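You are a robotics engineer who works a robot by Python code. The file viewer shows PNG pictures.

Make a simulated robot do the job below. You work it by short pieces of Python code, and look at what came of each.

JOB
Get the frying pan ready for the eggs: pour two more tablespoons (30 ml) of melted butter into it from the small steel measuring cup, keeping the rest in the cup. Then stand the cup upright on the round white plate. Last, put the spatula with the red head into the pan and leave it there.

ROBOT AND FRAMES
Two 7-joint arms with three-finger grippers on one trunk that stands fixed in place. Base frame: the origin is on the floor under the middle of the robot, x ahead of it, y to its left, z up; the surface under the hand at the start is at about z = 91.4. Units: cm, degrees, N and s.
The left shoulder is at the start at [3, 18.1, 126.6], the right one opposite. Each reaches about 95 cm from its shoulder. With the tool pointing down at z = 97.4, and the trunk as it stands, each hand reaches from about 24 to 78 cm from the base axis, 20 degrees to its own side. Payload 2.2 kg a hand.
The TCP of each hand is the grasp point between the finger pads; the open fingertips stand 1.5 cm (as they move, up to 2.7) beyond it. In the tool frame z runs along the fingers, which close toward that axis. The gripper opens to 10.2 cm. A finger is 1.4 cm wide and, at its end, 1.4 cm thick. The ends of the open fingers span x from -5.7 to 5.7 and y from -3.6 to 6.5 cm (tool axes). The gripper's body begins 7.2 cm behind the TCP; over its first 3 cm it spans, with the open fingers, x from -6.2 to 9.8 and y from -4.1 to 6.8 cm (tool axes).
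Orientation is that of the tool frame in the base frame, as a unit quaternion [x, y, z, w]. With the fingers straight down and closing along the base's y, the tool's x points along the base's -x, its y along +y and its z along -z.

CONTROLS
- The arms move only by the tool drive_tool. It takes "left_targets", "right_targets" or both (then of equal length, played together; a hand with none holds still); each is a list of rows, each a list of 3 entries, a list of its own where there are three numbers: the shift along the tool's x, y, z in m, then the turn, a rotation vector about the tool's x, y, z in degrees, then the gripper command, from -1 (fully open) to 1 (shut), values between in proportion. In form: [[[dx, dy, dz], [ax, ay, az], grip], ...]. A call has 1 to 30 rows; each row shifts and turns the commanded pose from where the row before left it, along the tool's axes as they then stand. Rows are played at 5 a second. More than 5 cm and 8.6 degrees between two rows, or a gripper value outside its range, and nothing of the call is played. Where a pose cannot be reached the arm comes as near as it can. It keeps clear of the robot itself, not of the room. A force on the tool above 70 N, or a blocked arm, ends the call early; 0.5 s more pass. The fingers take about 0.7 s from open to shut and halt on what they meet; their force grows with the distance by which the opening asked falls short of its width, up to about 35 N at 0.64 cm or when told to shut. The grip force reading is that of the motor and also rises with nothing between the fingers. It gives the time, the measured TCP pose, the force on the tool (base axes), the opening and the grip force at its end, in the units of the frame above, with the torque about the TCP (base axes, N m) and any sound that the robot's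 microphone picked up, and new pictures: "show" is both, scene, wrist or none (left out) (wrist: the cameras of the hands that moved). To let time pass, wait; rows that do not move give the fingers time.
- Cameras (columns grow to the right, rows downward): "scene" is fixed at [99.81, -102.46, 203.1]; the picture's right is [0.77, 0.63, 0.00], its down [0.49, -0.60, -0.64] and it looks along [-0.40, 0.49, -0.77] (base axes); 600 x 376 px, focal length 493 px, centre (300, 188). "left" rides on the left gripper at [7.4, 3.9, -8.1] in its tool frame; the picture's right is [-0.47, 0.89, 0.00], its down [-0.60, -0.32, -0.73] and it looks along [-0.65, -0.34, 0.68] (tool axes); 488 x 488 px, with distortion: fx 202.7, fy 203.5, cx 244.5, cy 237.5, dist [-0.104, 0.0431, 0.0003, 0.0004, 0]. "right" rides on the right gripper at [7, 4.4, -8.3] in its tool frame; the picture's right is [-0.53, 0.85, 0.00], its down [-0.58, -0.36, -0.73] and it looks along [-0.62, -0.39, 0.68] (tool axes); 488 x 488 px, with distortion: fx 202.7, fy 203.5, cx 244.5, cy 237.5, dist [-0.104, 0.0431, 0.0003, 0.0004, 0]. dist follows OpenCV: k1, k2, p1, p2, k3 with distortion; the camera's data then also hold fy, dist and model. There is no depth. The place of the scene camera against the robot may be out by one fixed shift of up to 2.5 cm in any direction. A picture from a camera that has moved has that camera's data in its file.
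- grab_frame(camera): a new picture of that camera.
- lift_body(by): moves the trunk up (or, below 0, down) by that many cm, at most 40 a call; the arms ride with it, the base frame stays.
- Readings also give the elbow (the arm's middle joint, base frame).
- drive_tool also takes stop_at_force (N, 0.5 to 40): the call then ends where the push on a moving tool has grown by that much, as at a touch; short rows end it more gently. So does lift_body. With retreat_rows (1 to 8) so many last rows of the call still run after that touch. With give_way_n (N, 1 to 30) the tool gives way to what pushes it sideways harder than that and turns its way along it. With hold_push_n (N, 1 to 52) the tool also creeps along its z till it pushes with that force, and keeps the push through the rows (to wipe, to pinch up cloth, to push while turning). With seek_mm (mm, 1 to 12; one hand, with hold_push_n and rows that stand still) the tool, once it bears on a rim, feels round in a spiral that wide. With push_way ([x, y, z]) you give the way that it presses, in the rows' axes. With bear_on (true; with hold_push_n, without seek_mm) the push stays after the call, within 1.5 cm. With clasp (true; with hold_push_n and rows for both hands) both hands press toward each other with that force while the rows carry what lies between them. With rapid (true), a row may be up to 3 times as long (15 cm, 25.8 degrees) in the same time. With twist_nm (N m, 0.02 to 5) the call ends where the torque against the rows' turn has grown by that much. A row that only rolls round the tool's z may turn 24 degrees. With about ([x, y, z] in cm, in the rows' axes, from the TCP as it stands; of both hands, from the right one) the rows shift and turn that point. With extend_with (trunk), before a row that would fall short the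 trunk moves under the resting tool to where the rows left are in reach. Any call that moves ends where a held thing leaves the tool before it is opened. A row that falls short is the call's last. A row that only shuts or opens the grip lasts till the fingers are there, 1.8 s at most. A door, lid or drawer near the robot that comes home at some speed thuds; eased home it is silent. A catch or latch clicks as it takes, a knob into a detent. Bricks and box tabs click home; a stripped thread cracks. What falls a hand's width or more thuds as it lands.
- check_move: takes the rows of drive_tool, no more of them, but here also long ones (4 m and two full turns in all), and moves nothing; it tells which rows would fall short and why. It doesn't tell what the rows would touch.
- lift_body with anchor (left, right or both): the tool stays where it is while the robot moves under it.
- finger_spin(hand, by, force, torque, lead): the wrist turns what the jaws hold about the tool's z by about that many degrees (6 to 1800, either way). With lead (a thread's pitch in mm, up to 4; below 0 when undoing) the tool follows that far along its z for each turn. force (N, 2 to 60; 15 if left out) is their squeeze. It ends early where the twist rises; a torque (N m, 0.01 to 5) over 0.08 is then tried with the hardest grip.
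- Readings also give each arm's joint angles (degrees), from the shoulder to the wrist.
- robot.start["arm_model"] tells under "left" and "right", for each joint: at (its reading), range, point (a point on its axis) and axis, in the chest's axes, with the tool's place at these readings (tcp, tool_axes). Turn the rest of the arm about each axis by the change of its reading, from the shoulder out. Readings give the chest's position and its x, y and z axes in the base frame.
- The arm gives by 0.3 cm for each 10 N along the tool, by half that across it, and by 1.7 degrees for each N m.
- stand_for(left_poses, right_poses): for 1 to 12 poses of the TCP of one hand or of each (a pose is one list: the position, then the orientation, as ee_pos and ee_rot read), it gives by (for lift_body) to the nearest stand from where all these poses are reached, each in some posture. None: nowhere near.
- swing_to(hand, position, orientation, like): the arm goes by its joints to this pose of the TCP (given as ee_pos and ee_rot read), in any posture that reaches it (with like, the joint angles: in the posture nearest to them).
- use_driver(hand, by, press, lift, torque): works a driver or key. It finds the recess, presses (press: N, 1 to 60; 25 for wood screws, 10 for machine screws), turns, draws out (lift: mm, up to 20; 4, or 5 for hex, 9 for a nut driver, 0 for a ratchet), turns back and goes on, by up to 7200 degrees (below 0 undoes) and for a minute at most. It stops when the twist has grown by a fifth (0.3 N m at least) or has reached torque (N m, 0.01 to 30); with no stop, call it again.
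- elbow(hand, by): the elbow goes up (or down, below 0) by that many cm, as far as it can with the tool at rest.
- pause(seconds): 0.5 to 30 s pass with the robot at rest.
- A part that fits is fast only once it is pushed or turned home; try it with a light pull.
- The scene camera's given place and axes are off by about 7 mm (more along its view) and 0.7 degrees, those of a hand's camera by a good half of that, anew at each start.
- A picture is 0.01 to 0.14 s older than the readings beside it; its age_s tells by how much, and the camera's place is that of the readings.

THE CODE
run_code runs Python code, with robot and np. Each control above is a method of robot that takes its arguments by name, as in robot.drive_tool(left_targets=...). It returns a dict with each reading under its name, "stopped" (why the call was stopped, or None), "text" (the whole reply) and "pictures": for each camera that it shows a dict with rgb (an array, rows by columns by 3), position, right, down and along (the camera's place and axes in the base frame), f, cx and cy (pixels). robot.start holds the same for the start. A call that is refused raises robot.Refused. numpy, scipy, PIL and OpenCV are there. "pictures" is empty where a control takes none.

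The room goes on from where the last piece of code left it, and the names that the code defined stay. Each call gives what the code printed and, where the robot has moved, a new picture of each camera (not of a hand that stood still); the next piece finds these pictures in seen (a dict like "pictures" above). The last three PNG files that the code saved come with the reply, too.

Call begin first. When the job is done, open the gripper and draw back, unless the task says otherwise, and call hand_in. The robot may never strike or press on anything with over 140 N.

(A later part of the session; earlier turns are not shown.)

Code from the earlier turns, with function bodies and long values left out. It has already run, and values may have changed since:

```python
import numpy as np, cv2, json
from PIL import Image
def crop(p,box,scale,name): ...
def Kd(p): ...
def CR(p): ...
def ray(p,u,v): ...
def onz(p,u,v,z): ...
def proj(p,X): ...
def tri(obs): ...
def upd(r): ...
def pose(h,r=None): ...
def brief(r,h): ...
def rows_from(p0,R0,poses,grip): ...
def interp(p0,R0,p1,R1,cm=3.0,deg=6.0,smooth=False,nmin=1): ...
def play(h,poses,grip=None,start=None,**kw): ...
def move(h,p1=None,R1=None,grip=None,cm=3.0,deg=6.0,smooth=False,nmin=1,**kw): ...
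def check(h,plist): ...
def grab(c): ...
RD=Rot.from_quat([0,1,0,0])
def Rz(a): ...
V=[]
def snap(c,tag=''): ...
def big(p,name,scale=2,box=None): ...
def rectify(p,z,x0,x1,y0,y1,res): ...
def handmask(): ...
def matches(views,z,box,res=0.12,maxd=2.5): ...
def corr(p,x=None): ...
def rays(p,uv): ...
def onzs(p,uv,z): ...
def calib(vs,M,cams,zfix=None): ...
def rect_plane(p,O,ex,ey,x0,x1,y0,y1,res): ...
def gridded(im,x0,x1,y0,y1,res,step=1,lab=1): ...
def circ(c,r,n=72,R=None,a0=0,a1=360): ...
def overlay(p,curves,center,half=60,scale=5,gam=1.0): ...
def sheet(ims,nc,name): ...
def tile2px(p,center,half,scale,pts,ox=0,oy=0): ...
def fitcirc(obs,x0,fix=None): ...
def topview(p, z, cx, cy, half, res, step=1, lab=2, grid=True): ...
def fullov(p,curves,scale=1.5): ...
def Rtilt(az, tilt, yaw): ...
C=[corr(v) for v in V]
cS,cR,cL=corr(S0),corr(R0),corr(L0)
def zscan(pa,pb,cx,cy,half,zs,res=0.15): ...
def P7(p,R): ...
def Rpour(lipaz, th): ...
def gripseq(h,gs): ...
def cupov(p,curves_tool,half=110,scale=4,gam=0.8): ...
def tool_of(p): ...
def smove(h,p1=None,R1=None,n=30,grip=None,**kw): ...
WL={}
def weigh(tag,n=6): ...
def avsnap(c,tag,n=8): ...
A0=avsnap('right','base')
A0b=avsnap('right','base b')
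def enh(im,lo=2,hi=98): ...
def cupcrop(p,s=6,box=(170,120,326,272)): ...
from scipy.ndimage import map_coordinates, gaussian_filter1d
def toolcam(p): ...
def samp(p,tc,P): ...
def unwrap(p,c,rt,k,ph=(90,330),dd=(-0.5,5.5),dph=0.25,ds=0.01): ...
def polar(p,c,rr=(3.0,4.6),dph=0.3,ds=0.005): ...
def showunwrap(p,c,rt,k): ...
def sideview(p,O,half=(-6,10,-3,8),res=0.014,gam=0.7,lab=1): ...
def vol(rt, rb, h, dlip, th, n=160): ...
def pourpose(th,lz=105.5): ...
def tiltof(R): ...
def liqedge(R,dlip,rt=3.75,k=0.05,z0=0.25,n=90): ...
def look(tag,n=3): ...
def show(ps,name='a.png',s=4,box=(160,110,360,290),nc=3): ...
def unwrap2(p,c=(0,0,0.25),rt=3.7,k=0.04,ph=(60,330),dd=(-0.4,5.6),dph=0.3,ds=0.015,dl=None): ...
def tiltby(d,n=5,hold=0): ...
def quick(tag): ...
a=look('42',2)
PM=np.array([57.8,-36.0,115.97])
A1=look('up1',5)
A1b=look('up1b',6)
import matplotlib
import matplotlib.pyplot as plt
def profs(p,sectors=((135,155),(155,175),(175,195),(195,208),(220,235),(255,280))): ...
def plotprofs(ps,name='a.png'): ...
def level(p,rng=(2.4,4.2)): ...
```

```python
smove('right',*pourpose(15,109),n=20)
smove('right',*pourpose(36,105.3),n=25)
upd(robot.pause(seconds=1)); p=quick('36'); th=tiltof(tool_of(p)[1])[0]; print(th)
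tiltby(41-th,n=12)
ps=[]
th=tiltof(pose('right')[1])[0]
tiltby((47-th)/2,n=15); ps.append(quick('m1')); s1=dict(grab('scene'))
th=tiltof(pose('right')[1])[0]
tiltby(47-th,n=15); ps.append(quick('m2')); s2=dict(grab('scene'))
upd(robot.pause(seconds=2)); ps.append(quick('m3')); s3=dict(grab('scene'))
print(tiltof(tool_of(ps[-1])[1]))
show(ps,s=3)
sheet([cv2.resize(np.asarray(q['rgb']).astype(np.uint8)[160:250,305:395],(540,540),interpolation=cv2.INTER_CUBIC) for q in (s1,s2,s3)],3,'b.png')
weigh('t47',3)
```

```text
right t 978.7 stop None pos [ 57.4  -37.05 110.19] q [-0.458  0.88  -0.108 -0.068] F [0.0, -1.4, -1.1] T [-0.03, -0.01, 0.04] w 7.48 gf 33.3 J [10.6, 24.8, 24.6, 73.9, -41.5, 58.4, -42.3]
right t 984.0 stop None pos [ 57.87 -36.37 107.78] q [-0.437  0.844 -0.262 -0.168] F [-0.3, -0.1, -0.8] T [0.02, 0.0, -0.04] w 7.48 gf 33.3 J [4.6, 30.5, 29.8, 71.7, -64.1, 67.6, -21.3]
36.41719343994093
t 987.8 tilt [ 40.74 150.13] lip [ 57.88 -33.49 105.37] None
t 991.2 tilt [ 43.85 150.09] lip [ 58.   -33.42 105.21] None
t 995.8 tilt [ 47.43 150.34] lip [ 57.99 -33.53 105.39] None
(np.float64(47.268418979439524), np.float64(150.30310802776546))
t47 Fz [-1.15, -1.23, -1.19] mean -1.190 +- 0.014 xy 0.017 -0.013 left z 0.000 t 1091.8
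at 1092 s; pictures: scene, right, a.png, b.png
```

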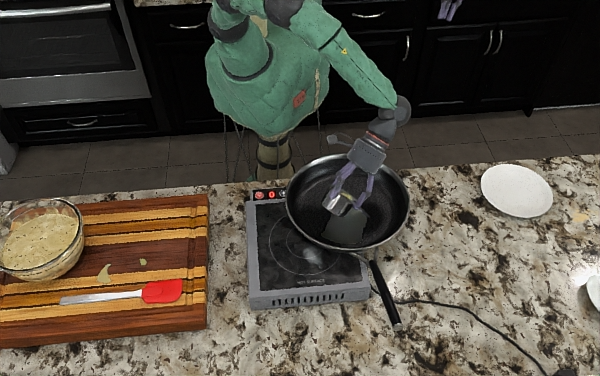

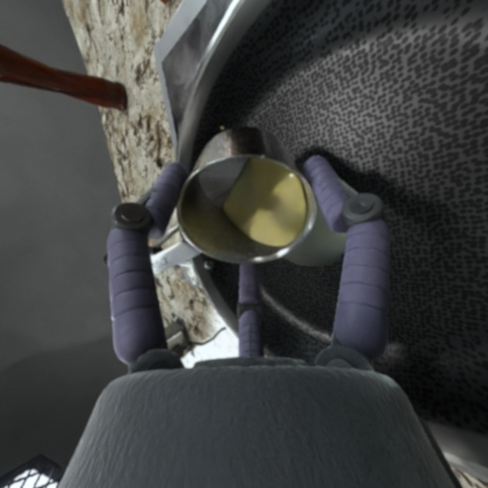

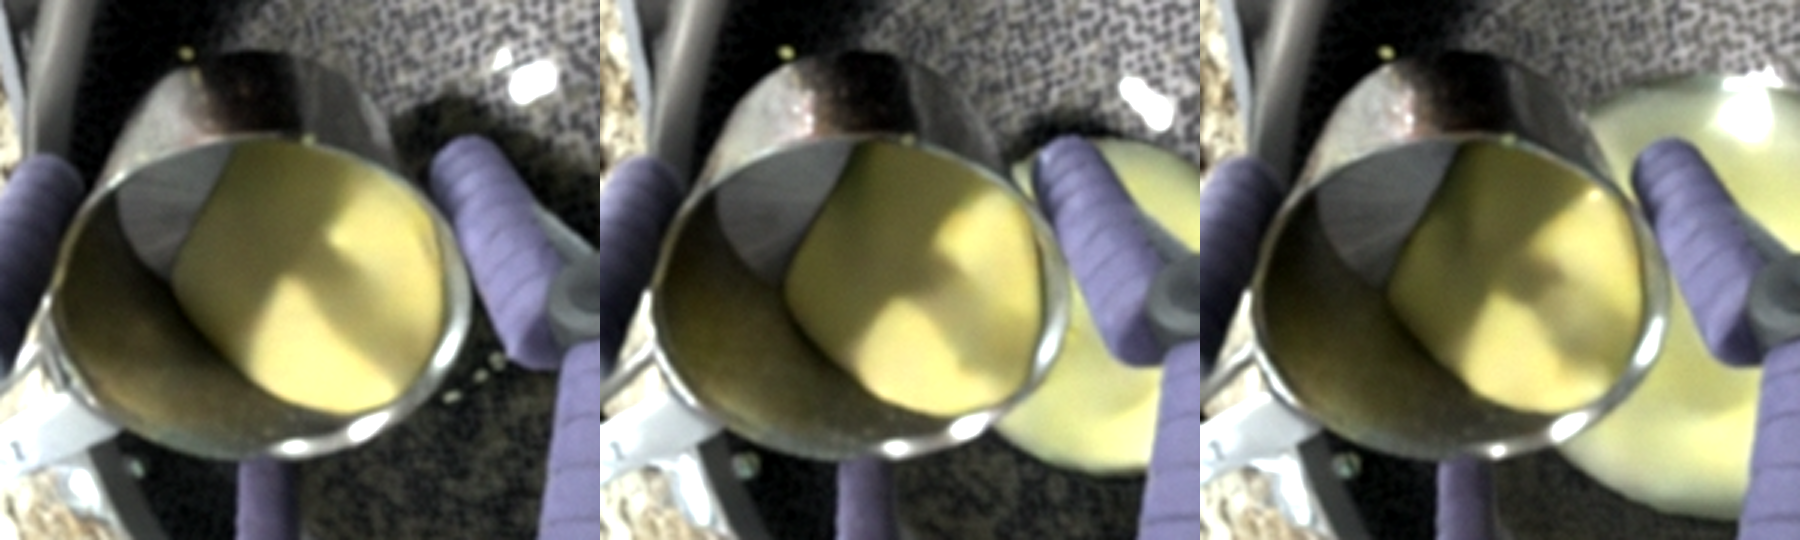

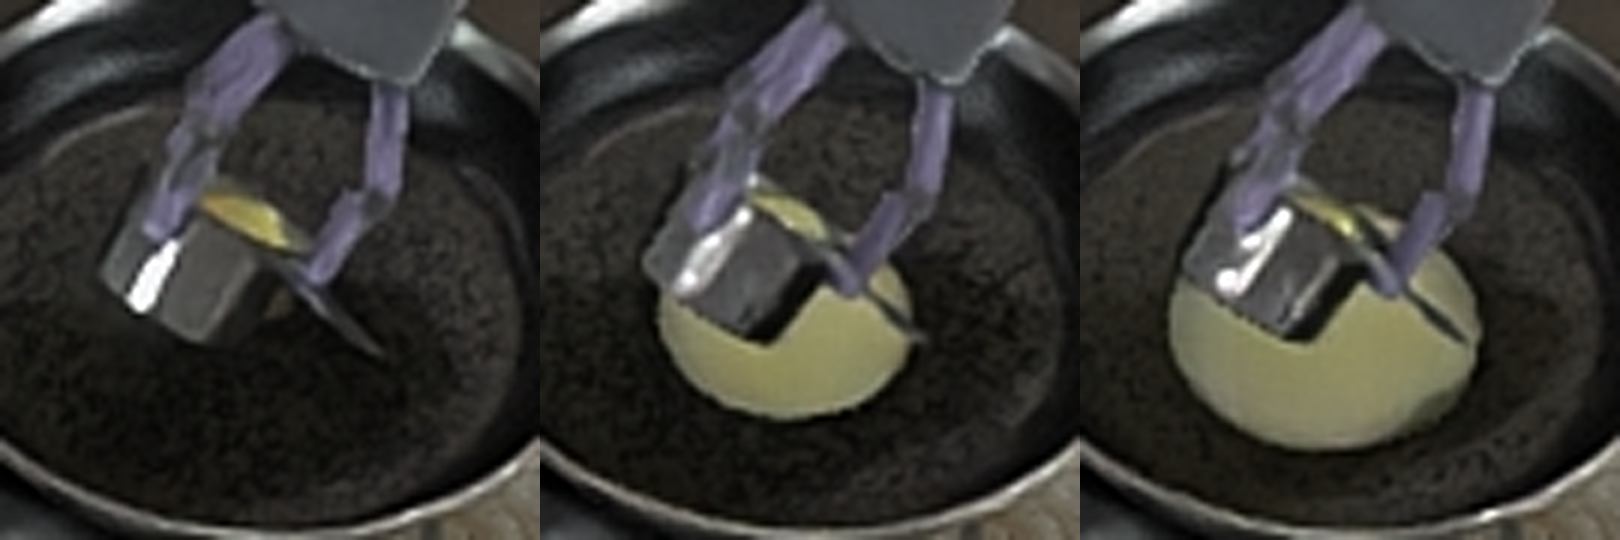

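```python
a47=look('47',3)
def upright():
    tiltby(-14,n=14)
    smove('right',*pourpose(15,109),n=15)
    smove('right',PM,Rpour(85,0),n=20)
    upd(robot.pause(seconds=4))
upright()
A2=look('up2',5)
weigh('w2',6)
A2b=look('up2b',5)
for p in (A0,A0b,A1,A1b): print(p['tag'],level(p,(2.4,3.4)))
for p in (A2,A2b): print(p['tag'],level(p,(2.8,3.9)))
plotprofs([A0,A0b,A1,A1b,A2,A2b])
show([A0b,A2b],'b.png')
```

```text
view 63 right 47 [ 50.87 -31.85 116.78]
   tilt (reading) [ 47.43 150.34] (camera) [ 47.27 150.3 ]
t 1096.4 tilt [ 33.29 150.14] lip [ 58.08 -33.45 105.36] None
right t 1100.0 stop None pos [ 57.51 -37.4  110.25] q [-0.458  0.879 -0.11  -0.072] F [0.4, 1.0, -0.4] T [0.03, -0.04, 0.02] w 7.48 gf 32.9 J [10.7, 25.1, 24.4, 73.8, -41.7, 58.7, -42.4]
right t 1104.6 stop None pos [ 57.82 -35.94 115.99] q [-0.462  0.887  0.001  0.003] F [-0.7, -0.6, -1.4] T [-0.04, 0.01, 0.01] w 7.48 gf 33.3 J [12.8, 22.8, 18.9, 72.1, -21.7, 62.9, -58.5]
view 64 right up2 [ 50.19 -39.13 124.19]
   tilt (reading) [0.36 9.08] (camera) [ 0.34 17.6 ]
w2 Fz [-1.15, -1.17, -1.29, -1.22, -1.2, -1.21] mean -1.207 +- 0.010 xy -0.002 -0.002 left z -0.013 t 1291.2
view 65 right up2b [ 50.19 -39.13 124.19]
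   tilt (reading) [0.36 9.08] (camera) [ 0.34 17.6 ]
base [2.79 2.75 2.78 2.81 2.88]
base b [2.82 2.78 2.79 2.82 2.85]
up1 [2.98 3.03 3.08 3.03 3.01]
up1b [3.03 3.08 3.12 3.13 2.98]
up2 [3.39 3.37 3.35 3.28 3.28]
up2b [3.47 3.31 3.3  3.4  3.28]
at 1294 s; pictures: scene, right, a.png, b.png
```

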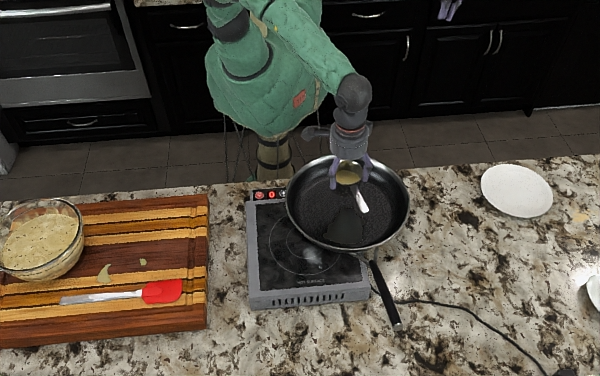

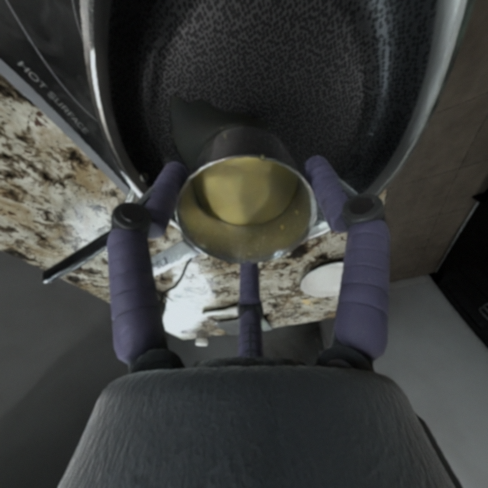

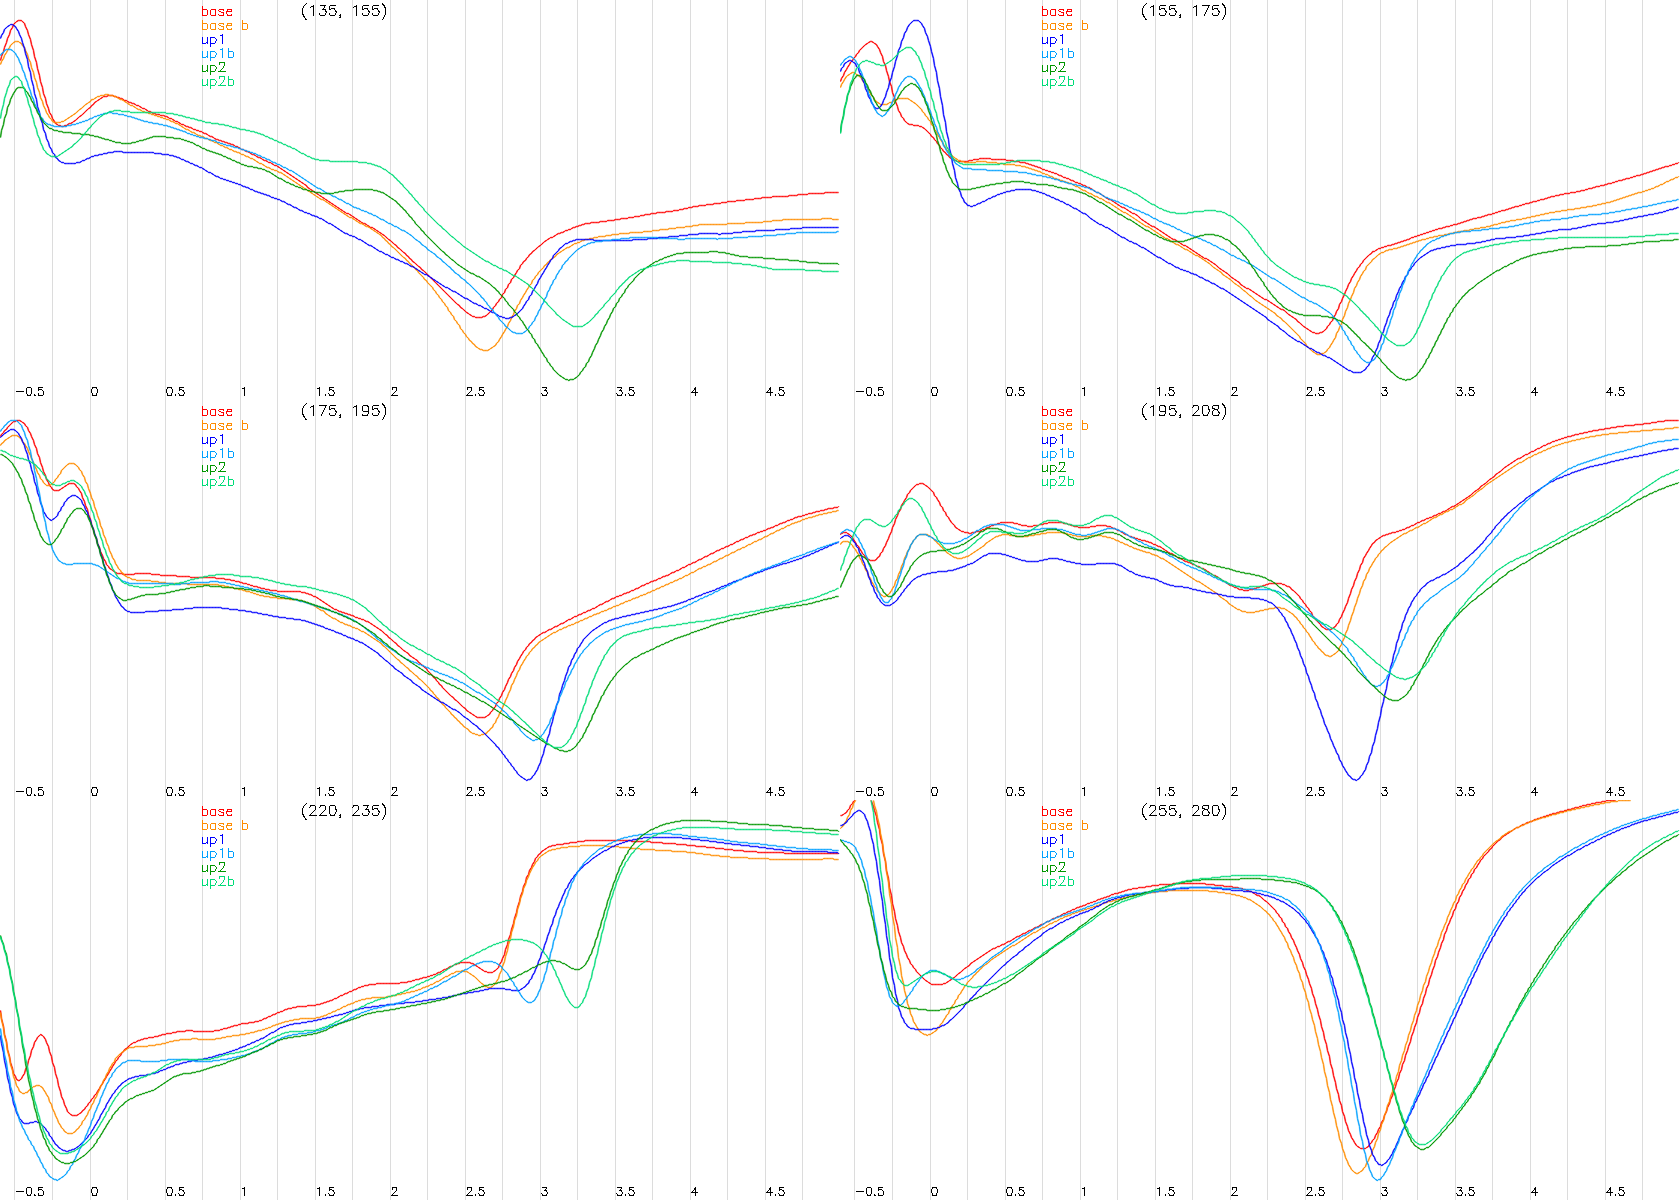

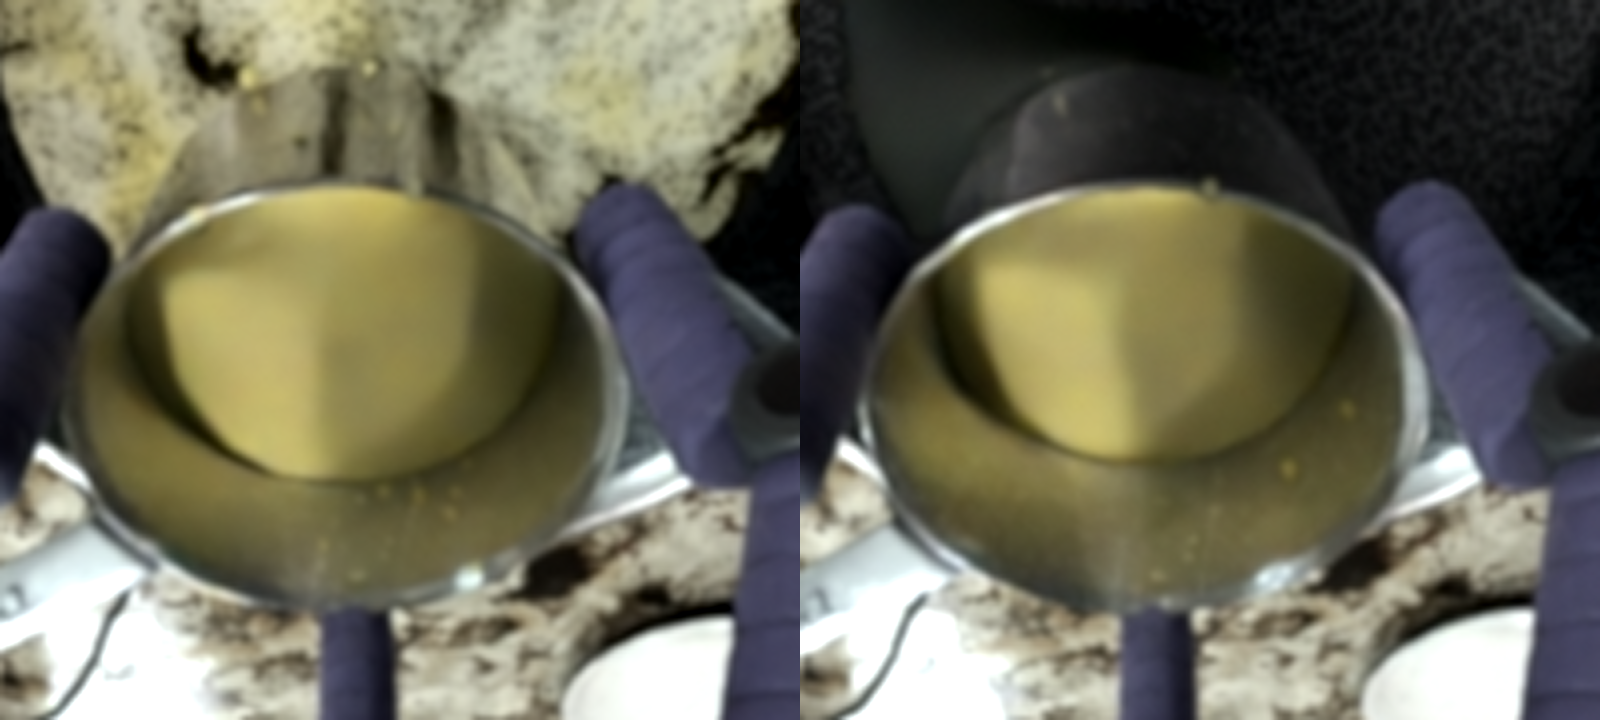

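```python
weigh('w2',12)
allxy=np.array([f[:2] for k in WL for f in WL[k]]); print('noise per pause',allxy.std(0))
tc=toolcam(a47)
def toolov(p,curves,box=(165,115,330,275),s=6,lo=1,hi=85):
    im=enh(cupcrop(p,s,box),lo,hi).copy(); tc=toolcam(p); cols=[(255,0,0),(0,80,255),(0,255,0),(255,0,255),(0,255,255)]
    for k,Cv in enumerate(curves):
        for u,v in proj(tc,Cv): cv2.circle(im,(int(round((u-box[0]+.5)*s-.5)),int(round((v-box[1]+.5)*s-.5))),1,cols[k%5],-1)
    return im
sheet([toolov(a47,[circ([0,0,0.15],3.9),circ([0,0,4.95],3.5),circ([0,0,5.5],3.55),circ([0,0,5.7],3.65)]),toolov(a47,[])],2,'a.png')
```

```text
w2 Fz [-1.19, -1.16, -1.15, -1.17, -1.17, -1.13, -1.15, -1.19, -1.16, -1.17, -1.18, -1.22] mean -1.182 +- 0.006 xy 0.013 0.008 left z 0.008 t 1653.8
noise per pause [0.03 0.03]
at 1654 s; pictures: scene, a.png
```

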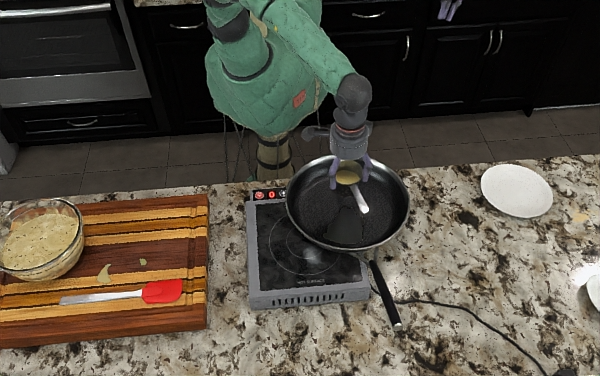

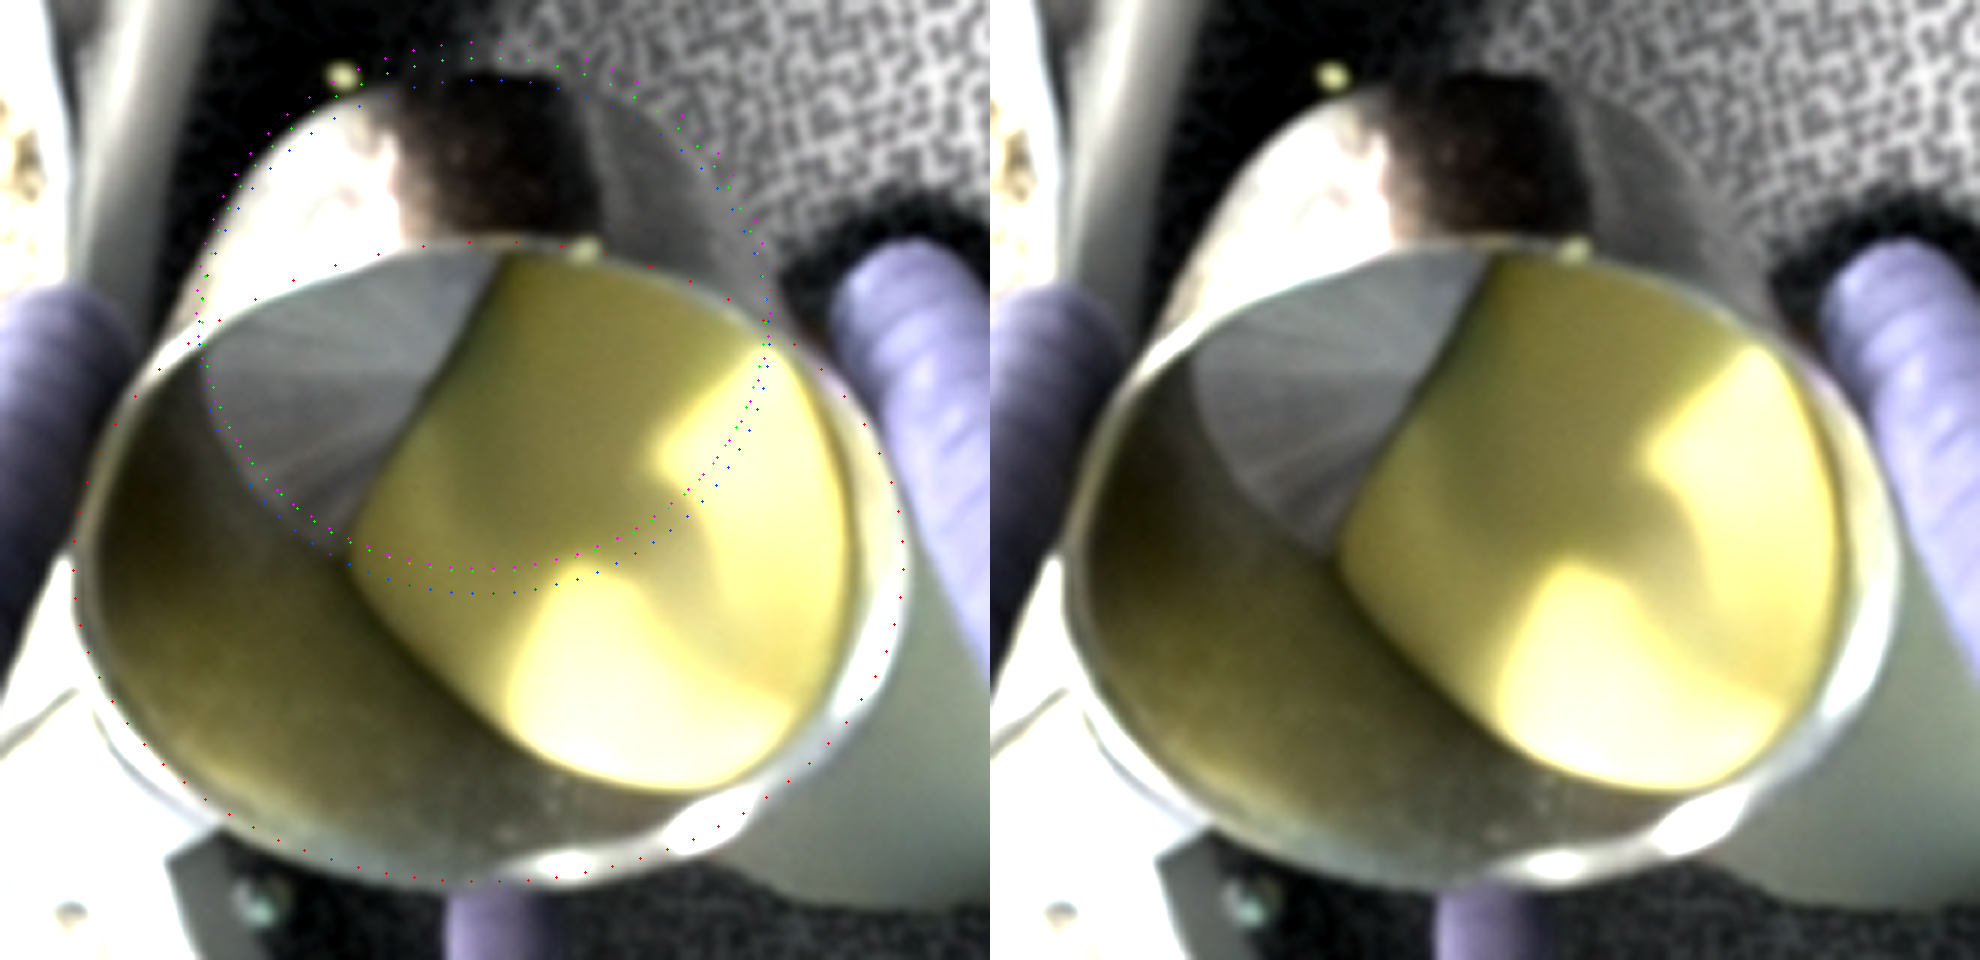

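```python
smove('right',*pourpose(15,109),n=20)
smove('right',*pourpose(38,105.0),n=25)
th=tiltof(pose('right')[1])[0]
tiltby(45.5-th,n=14)
th=tiltof(pose('right')[1])[0]
tiltby(49.5-th,n=20); ps=[quick('m1')]
upd(robot.pause(seconds=1)); th=(tiltof(pose('right')[1])[0]+tiltof(tool_of(quick('x'))[1])[0])/2
tiltby(50.8-th,n=8); ps.append(quick('m2'))
upd(robot.pause(seconds=5)); ps.append(quick('m3'))
print(tiltof(tool_of(ps[-1])[1]))
show(ps,s=3)
weigh('t51',4)
a51=look('51',3)
```

```text
right t 1658.1 stop None pos [ 57.55 -37.   110.16] q [-0.458  0.879 -0.108 -0.071] F [0.8, -0.4, -0.2] T [0.02, 0.0, 0.02] w 7.48 gf 32.7 J [10.5, 25.2, 24.4, 73.8, -41.5, 58.6, -42.3]
right t 1663.2 stop None pos [ 57.62 -36.46 107.55] q [-0.437  0.838 -0.276 -0.174] F [0.5, 0.1, -1.3] T [0.01, 0.02, 0.03] w 7.48 gf 33.3 J [4.4, 30.7, 30.3, 72.1, -66.0, 68.1, -19.7]
t 1666.5 tilt [ 45.66 149.79] lip [ 57.73 -33.51 105.07] None
t 1671.3 tilt [ 49.61 149.94] lip [ 57.98 -33.47 104.95] None
t 1676.1 tilt [ 50.74 149.61] lip [ 57.94 -33.58 104.97] None
(np.float64(50.75579122228746), np.float64(149.6150777383901))
t51 Fz [-1.11, -1.09, -1.13, -1.08] mean -1.103 +- 0.013 xy -0.010 -0.007 left z -0.005 t 1803.5
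view 70 right 51 [ 50.74 -31.24 116.32]
   tilt (reading) [ 50.74 149.61] (camera) [ 50.76 149.62]
at 1805 s; pictures: scene, right, a.png
```

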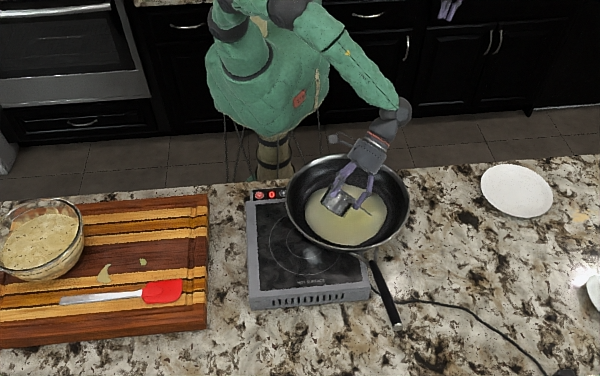

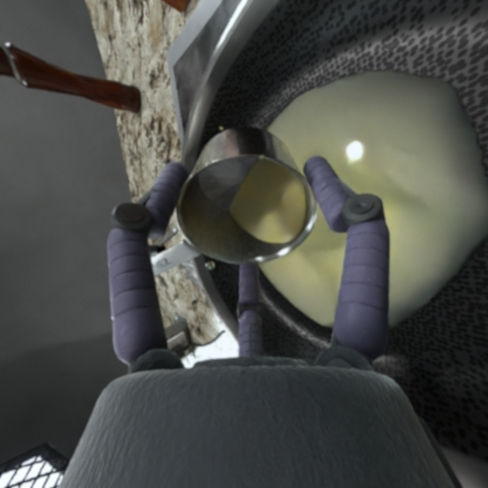

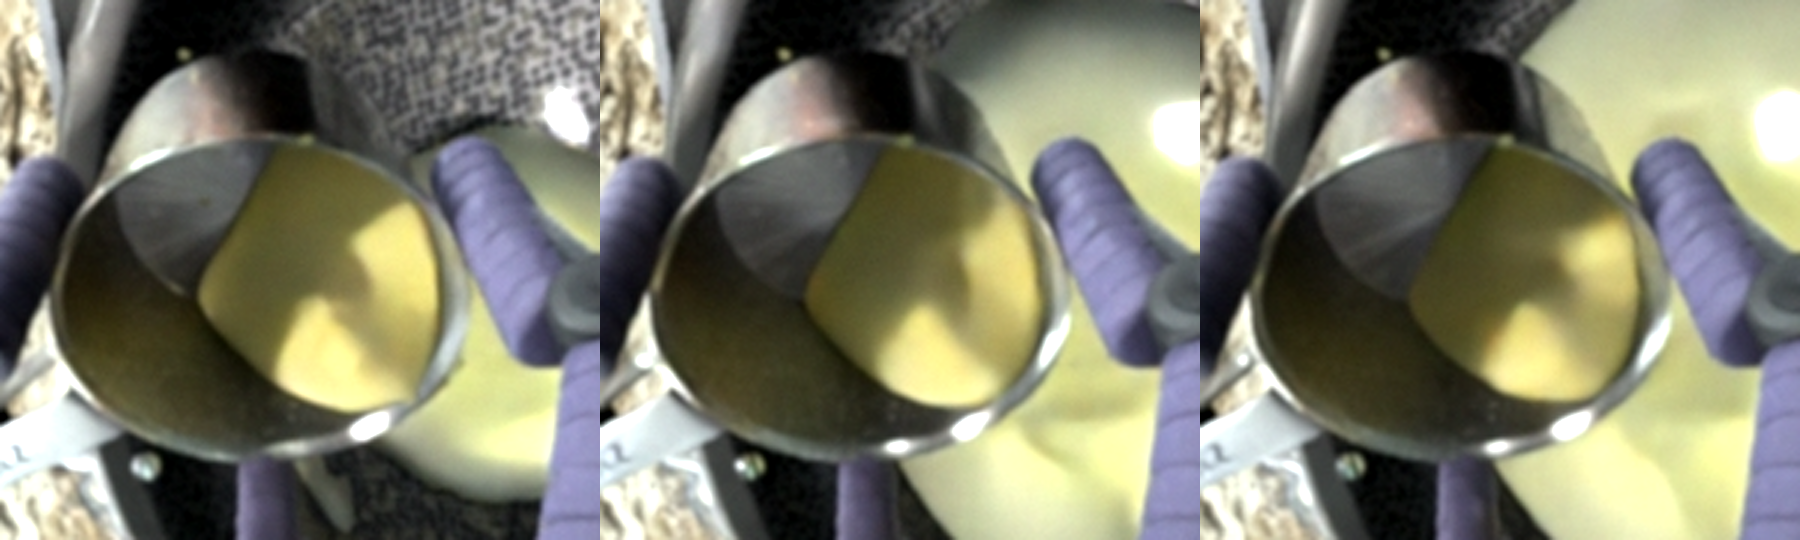

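```python
upright()
A3=look('up3',5)
weigh('w3',12)
A3b=look('up3b',5)
for p in (A0,A0b): print(p['tag'],level(p,(2.4,3.4)))
for p in (A3,A3b): print(p['tag'],level(p,(3.1,4.2)))
plotprofs([A0,A0b,A2,A2b,A3,A3b])
show([A0b,A3b],'b.png')
```

```text
t 1808.0 tilt [ 36.77 149.66] lip [ 57.79 -33.64 104.98] None
right t 1811.7 stop None pos [ 57.82 -37.05 110.14] q [-0.459  0.879 -0.109 -0.071] F [-0.2, -0.6, -1.7] T [0.02, 0.0, -0.03] w 7.48 gf 32.6 J [10.4, 25.6, 24.0, 73.6, -41.5, 58.8, -42.5]
right t 1816.1 stop None pos [ 57.61 -36.01 116.05] q [-0.462  0.887 -0.003  0.002] F [0.3, -0.2, -2.2] T [0.0, 0.04, -0.04] w 7.48 gf 32.9 J [12.7, 22.4, 18.9, 72.7, -22.3, 62.7, -58.1]
view 71 right up3 [ 49.93 -39.13 124.38]
   tilt (reading) [  0.23 117.51] (camera) [ 0.31 99.02]
w3 Fz [-1.14, -1.08, -1.1, -1.09, -1.14, -1.08, -1.09, -1.12, -1.09, -1.07, -1.1, -1.02] mean -1.093 +- 0.007 xy -0.003 0.009 left z 0.004 t 2182.7
view 72 right up3b [ 49.93 -39.13 124.38]
   tilt (reading) [  0.23 117.51] (camera) [ 0.32 98.67]
base [2.79 2.75 2.78 2.81 2.88]
base b [2.82 2.78 2.79 2.82 2.85]
up3 [3.57 3.63 3.64 3.58 3.56]
up3b [3.58 3.64 3.65 3.59 3.53]
at 2185 s; pictures: scene, right, a.png, b.png
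```

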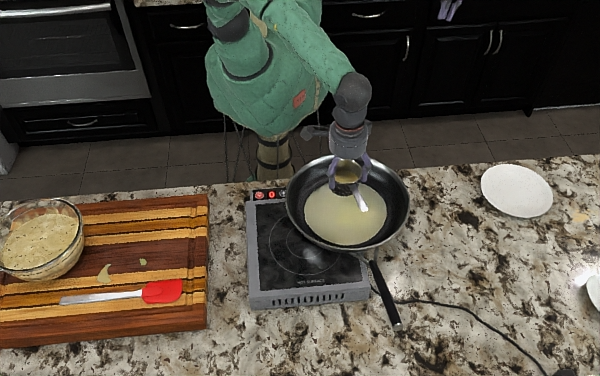

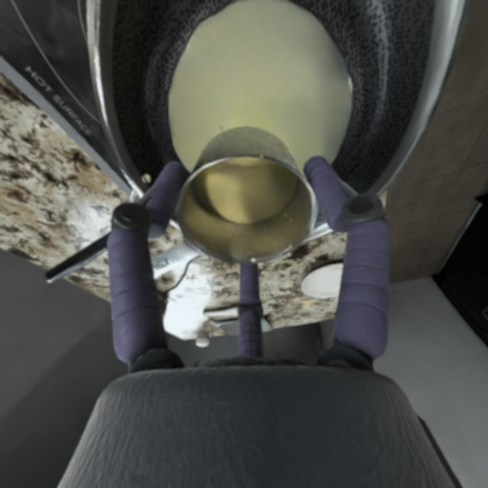

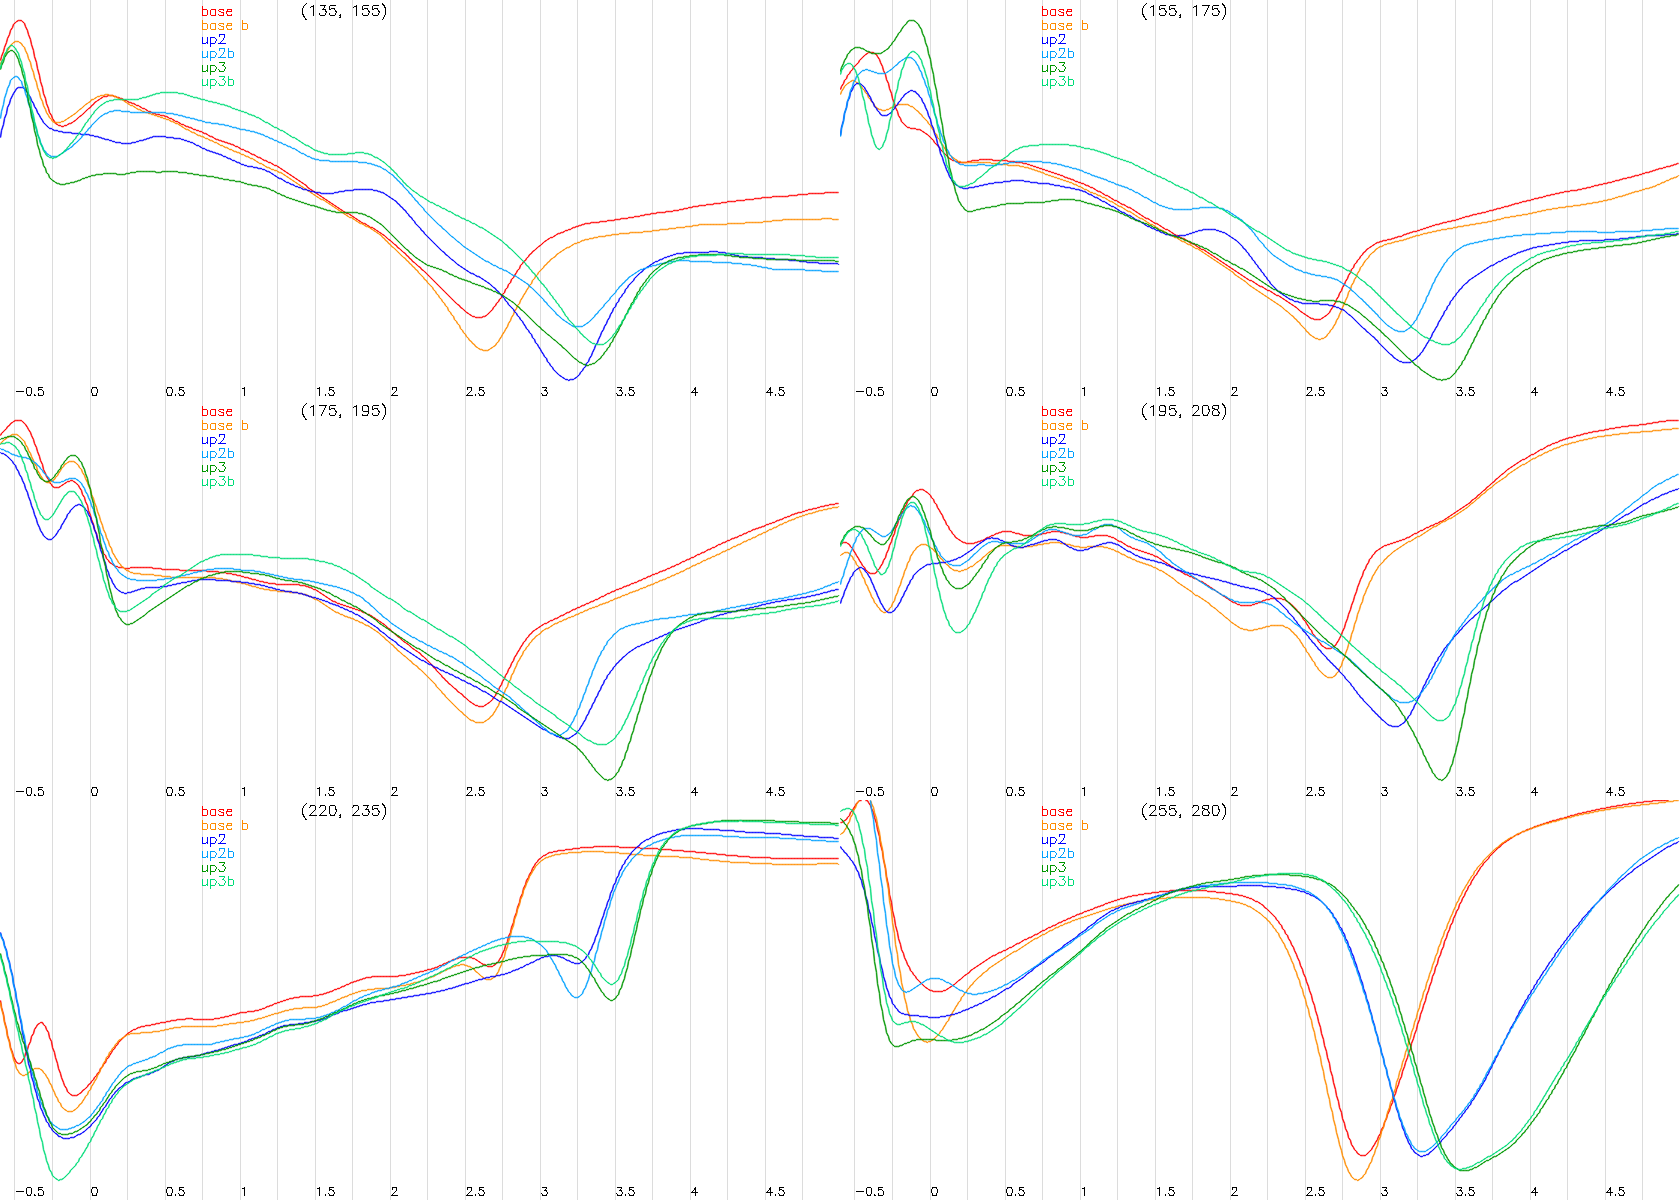

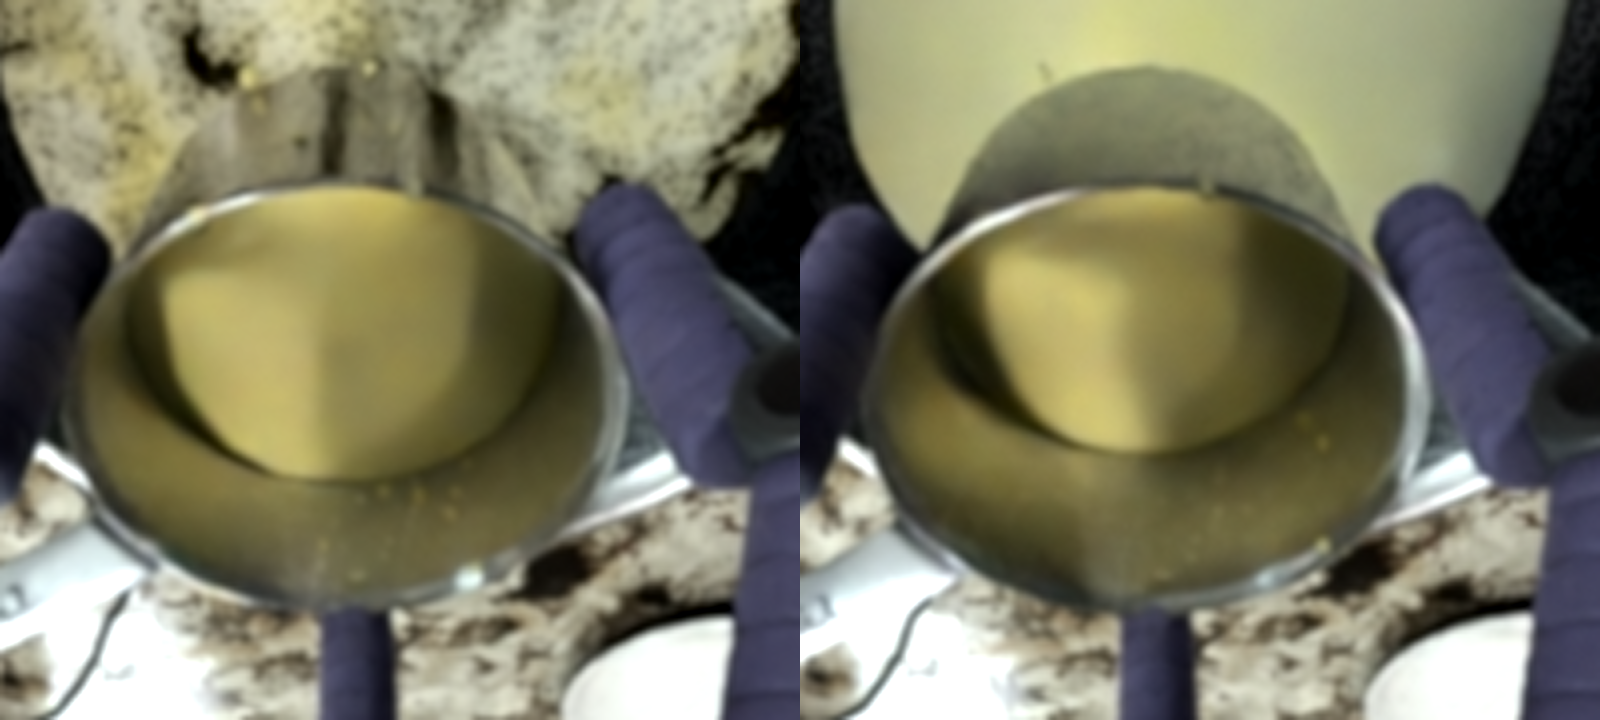

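```python
im=gridded(rect_plane(cS,np.array([0,0,91.45]),np.array([1.,0,0]),np.array([0,-1.,0]),45,105,-25,30,0.06),45,105,-25,30,0.06,step=5)
Image.fromarray(im).save('a.png')
im=gridded(rect_plane(C[23],np.array([0,0,91.45]),np.array([1.,0,0]),np.array([0,-1.,0]),45,105,-25,30,0.06),45,105,-25,30,0.06,step=5)
Image.fromarray(im).save('b.png')
for S in ([70,-7],[71,-6],[72,-7]):
    print(S); check('right',[([S[0],S[1],112],Rz(-20)*RD),([S[0],S[1],110],Rz(-98)*RD),([S[0],S[1],96.5],Rz(-98)*RD)])
for al in (25,30,35,40):
    az=-8; d=np.array([np.cos(np.radians(az)),np.sin(np.radians(az)),0]); R=Rtilt(az,al,az)
    Pp=np.array([89.1,6.6,0])-8*d; Ps=np.array([71,-7,0])-8*d
    print(al,robot.stand_for(left_poses=[P7(Ps+[0,0,97],R),P7(Ps+[0,0,102],R),P7(Pp+[0,0,103],R),P7(Pp+[0,0,97.5],R)])['text'])
    check('left',[(Ps+[0,0,110],R),(Ps+[0,0,97],R),(Pp+[0,0,103],R),(Pp+[0,0,97.5],R)])
```

```text
[70, -7]
every row is in reach
[71, -6]
every row is in reach
[72, -7]
every row is in reach
25 by: None
every row is in reach
30 by: 0.0
every row is in reach
35 by: 0.0
every row is in reach
40 by: 0.0
every row is in reach
at 2185 s; pictures: scene, a.png, b.png
```

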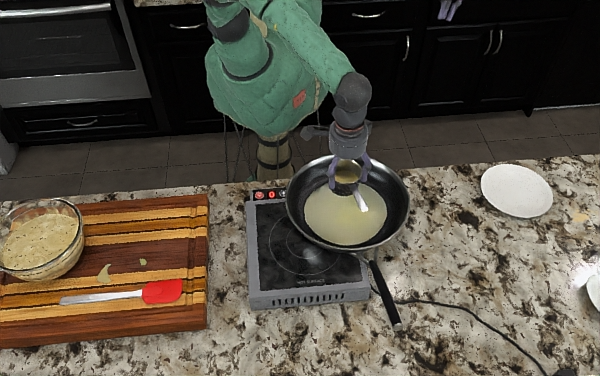

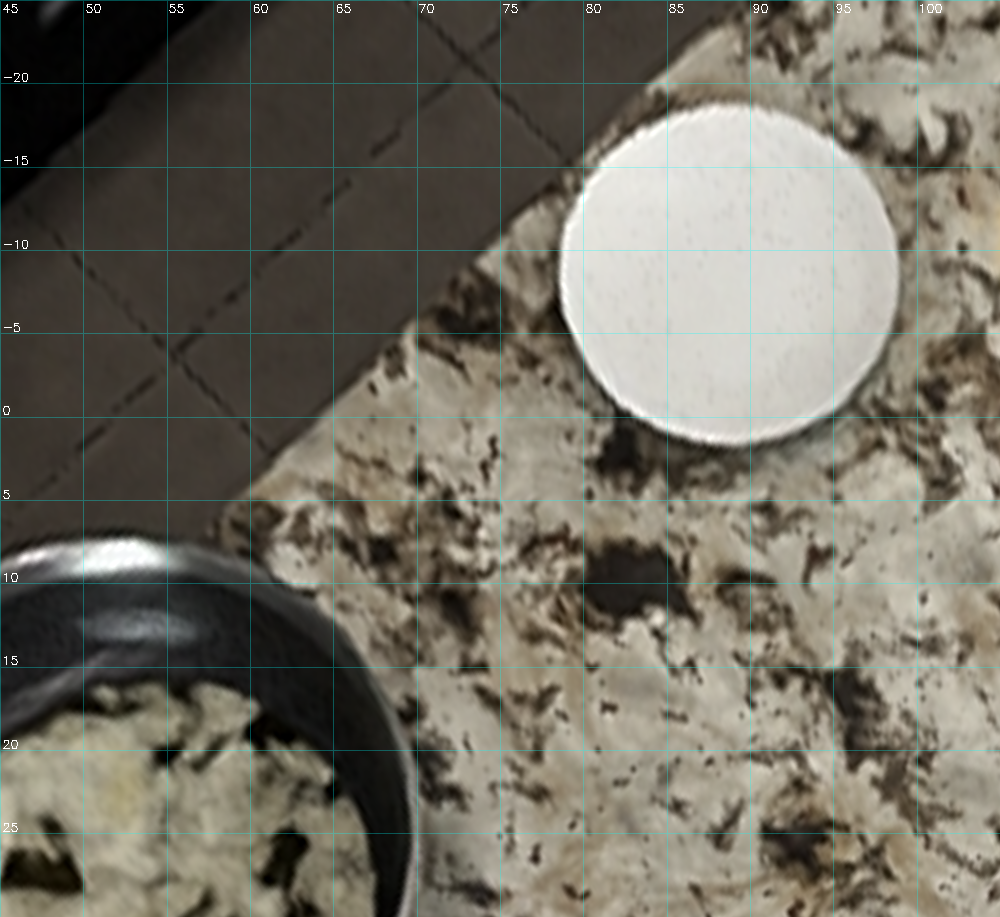

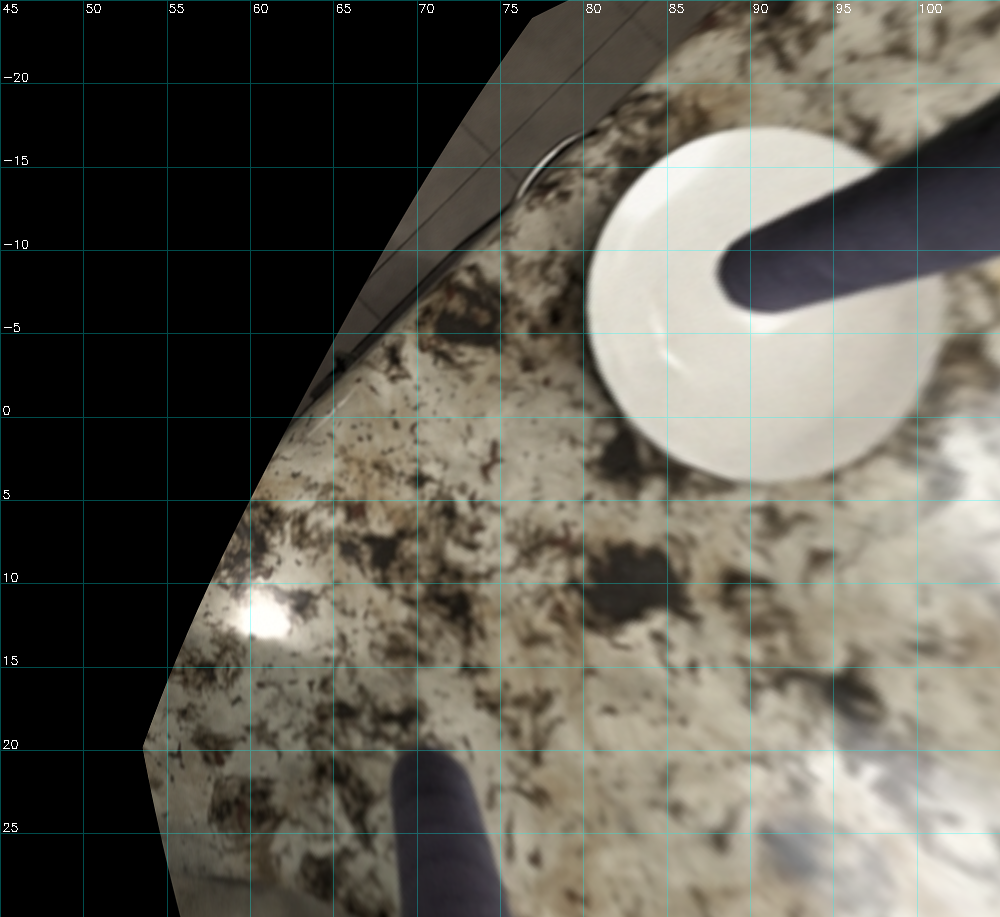

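```python
S=np.array([71.5,-7.5])
smove('right',[62,-28,116],Rz(-20)*RD)
smove('right',[S[0]-1,S[1]-1,112],Rz(-102)*RD)
smove('right',[S[0],S[1],99.5],Rz(-102)*RD,n=22)
p=snap('right','abovecounter')
sheet([toolov(p,[circ([0,0,0.15],3.9)],s=4,hi=98)],1,'a.png')
```

```text
right t 2191.4 stop None pos [ 62.08 -28.05 116.2 ] q [ 0.171  0.985  0.004 -0.001] F [0.2, -0.2, -1.5] T [0.04, -0.04, 0.01] w 7.48 gf 32.6 J [5.0, 28.5, 20.5, 64.4, -21.4, 66.3, 23.4]
right t 2198.4 stop None pos [ 70.53  -8.47 111.85] q [ 0.778  0.628 -0.003  0.002] F [-0.6, -0.3, -1.2] T [-0.02, -0.02, -0.02] w 7.48 gf 32.4 J [-10.2, 55.6, 15.5, 38.7, -20.7, 75.0, 118.7]
right t 2202.8 stop None pos [71.58 -7.6  99.66] q [0.779 0.627 0.001 0.002] F [0.1, 0.5, -0.5] T [-0.03, 0.0, -0.01] w 7.48 gf 32.7 J [-7.2, 66.9, 16.5, 34.2, -21.9, 66.3, 119.0]
view 73 right abovecounter [ 77.38  -1.72 107.87]
at 2203 s; pictures: scene, right, a.png
```

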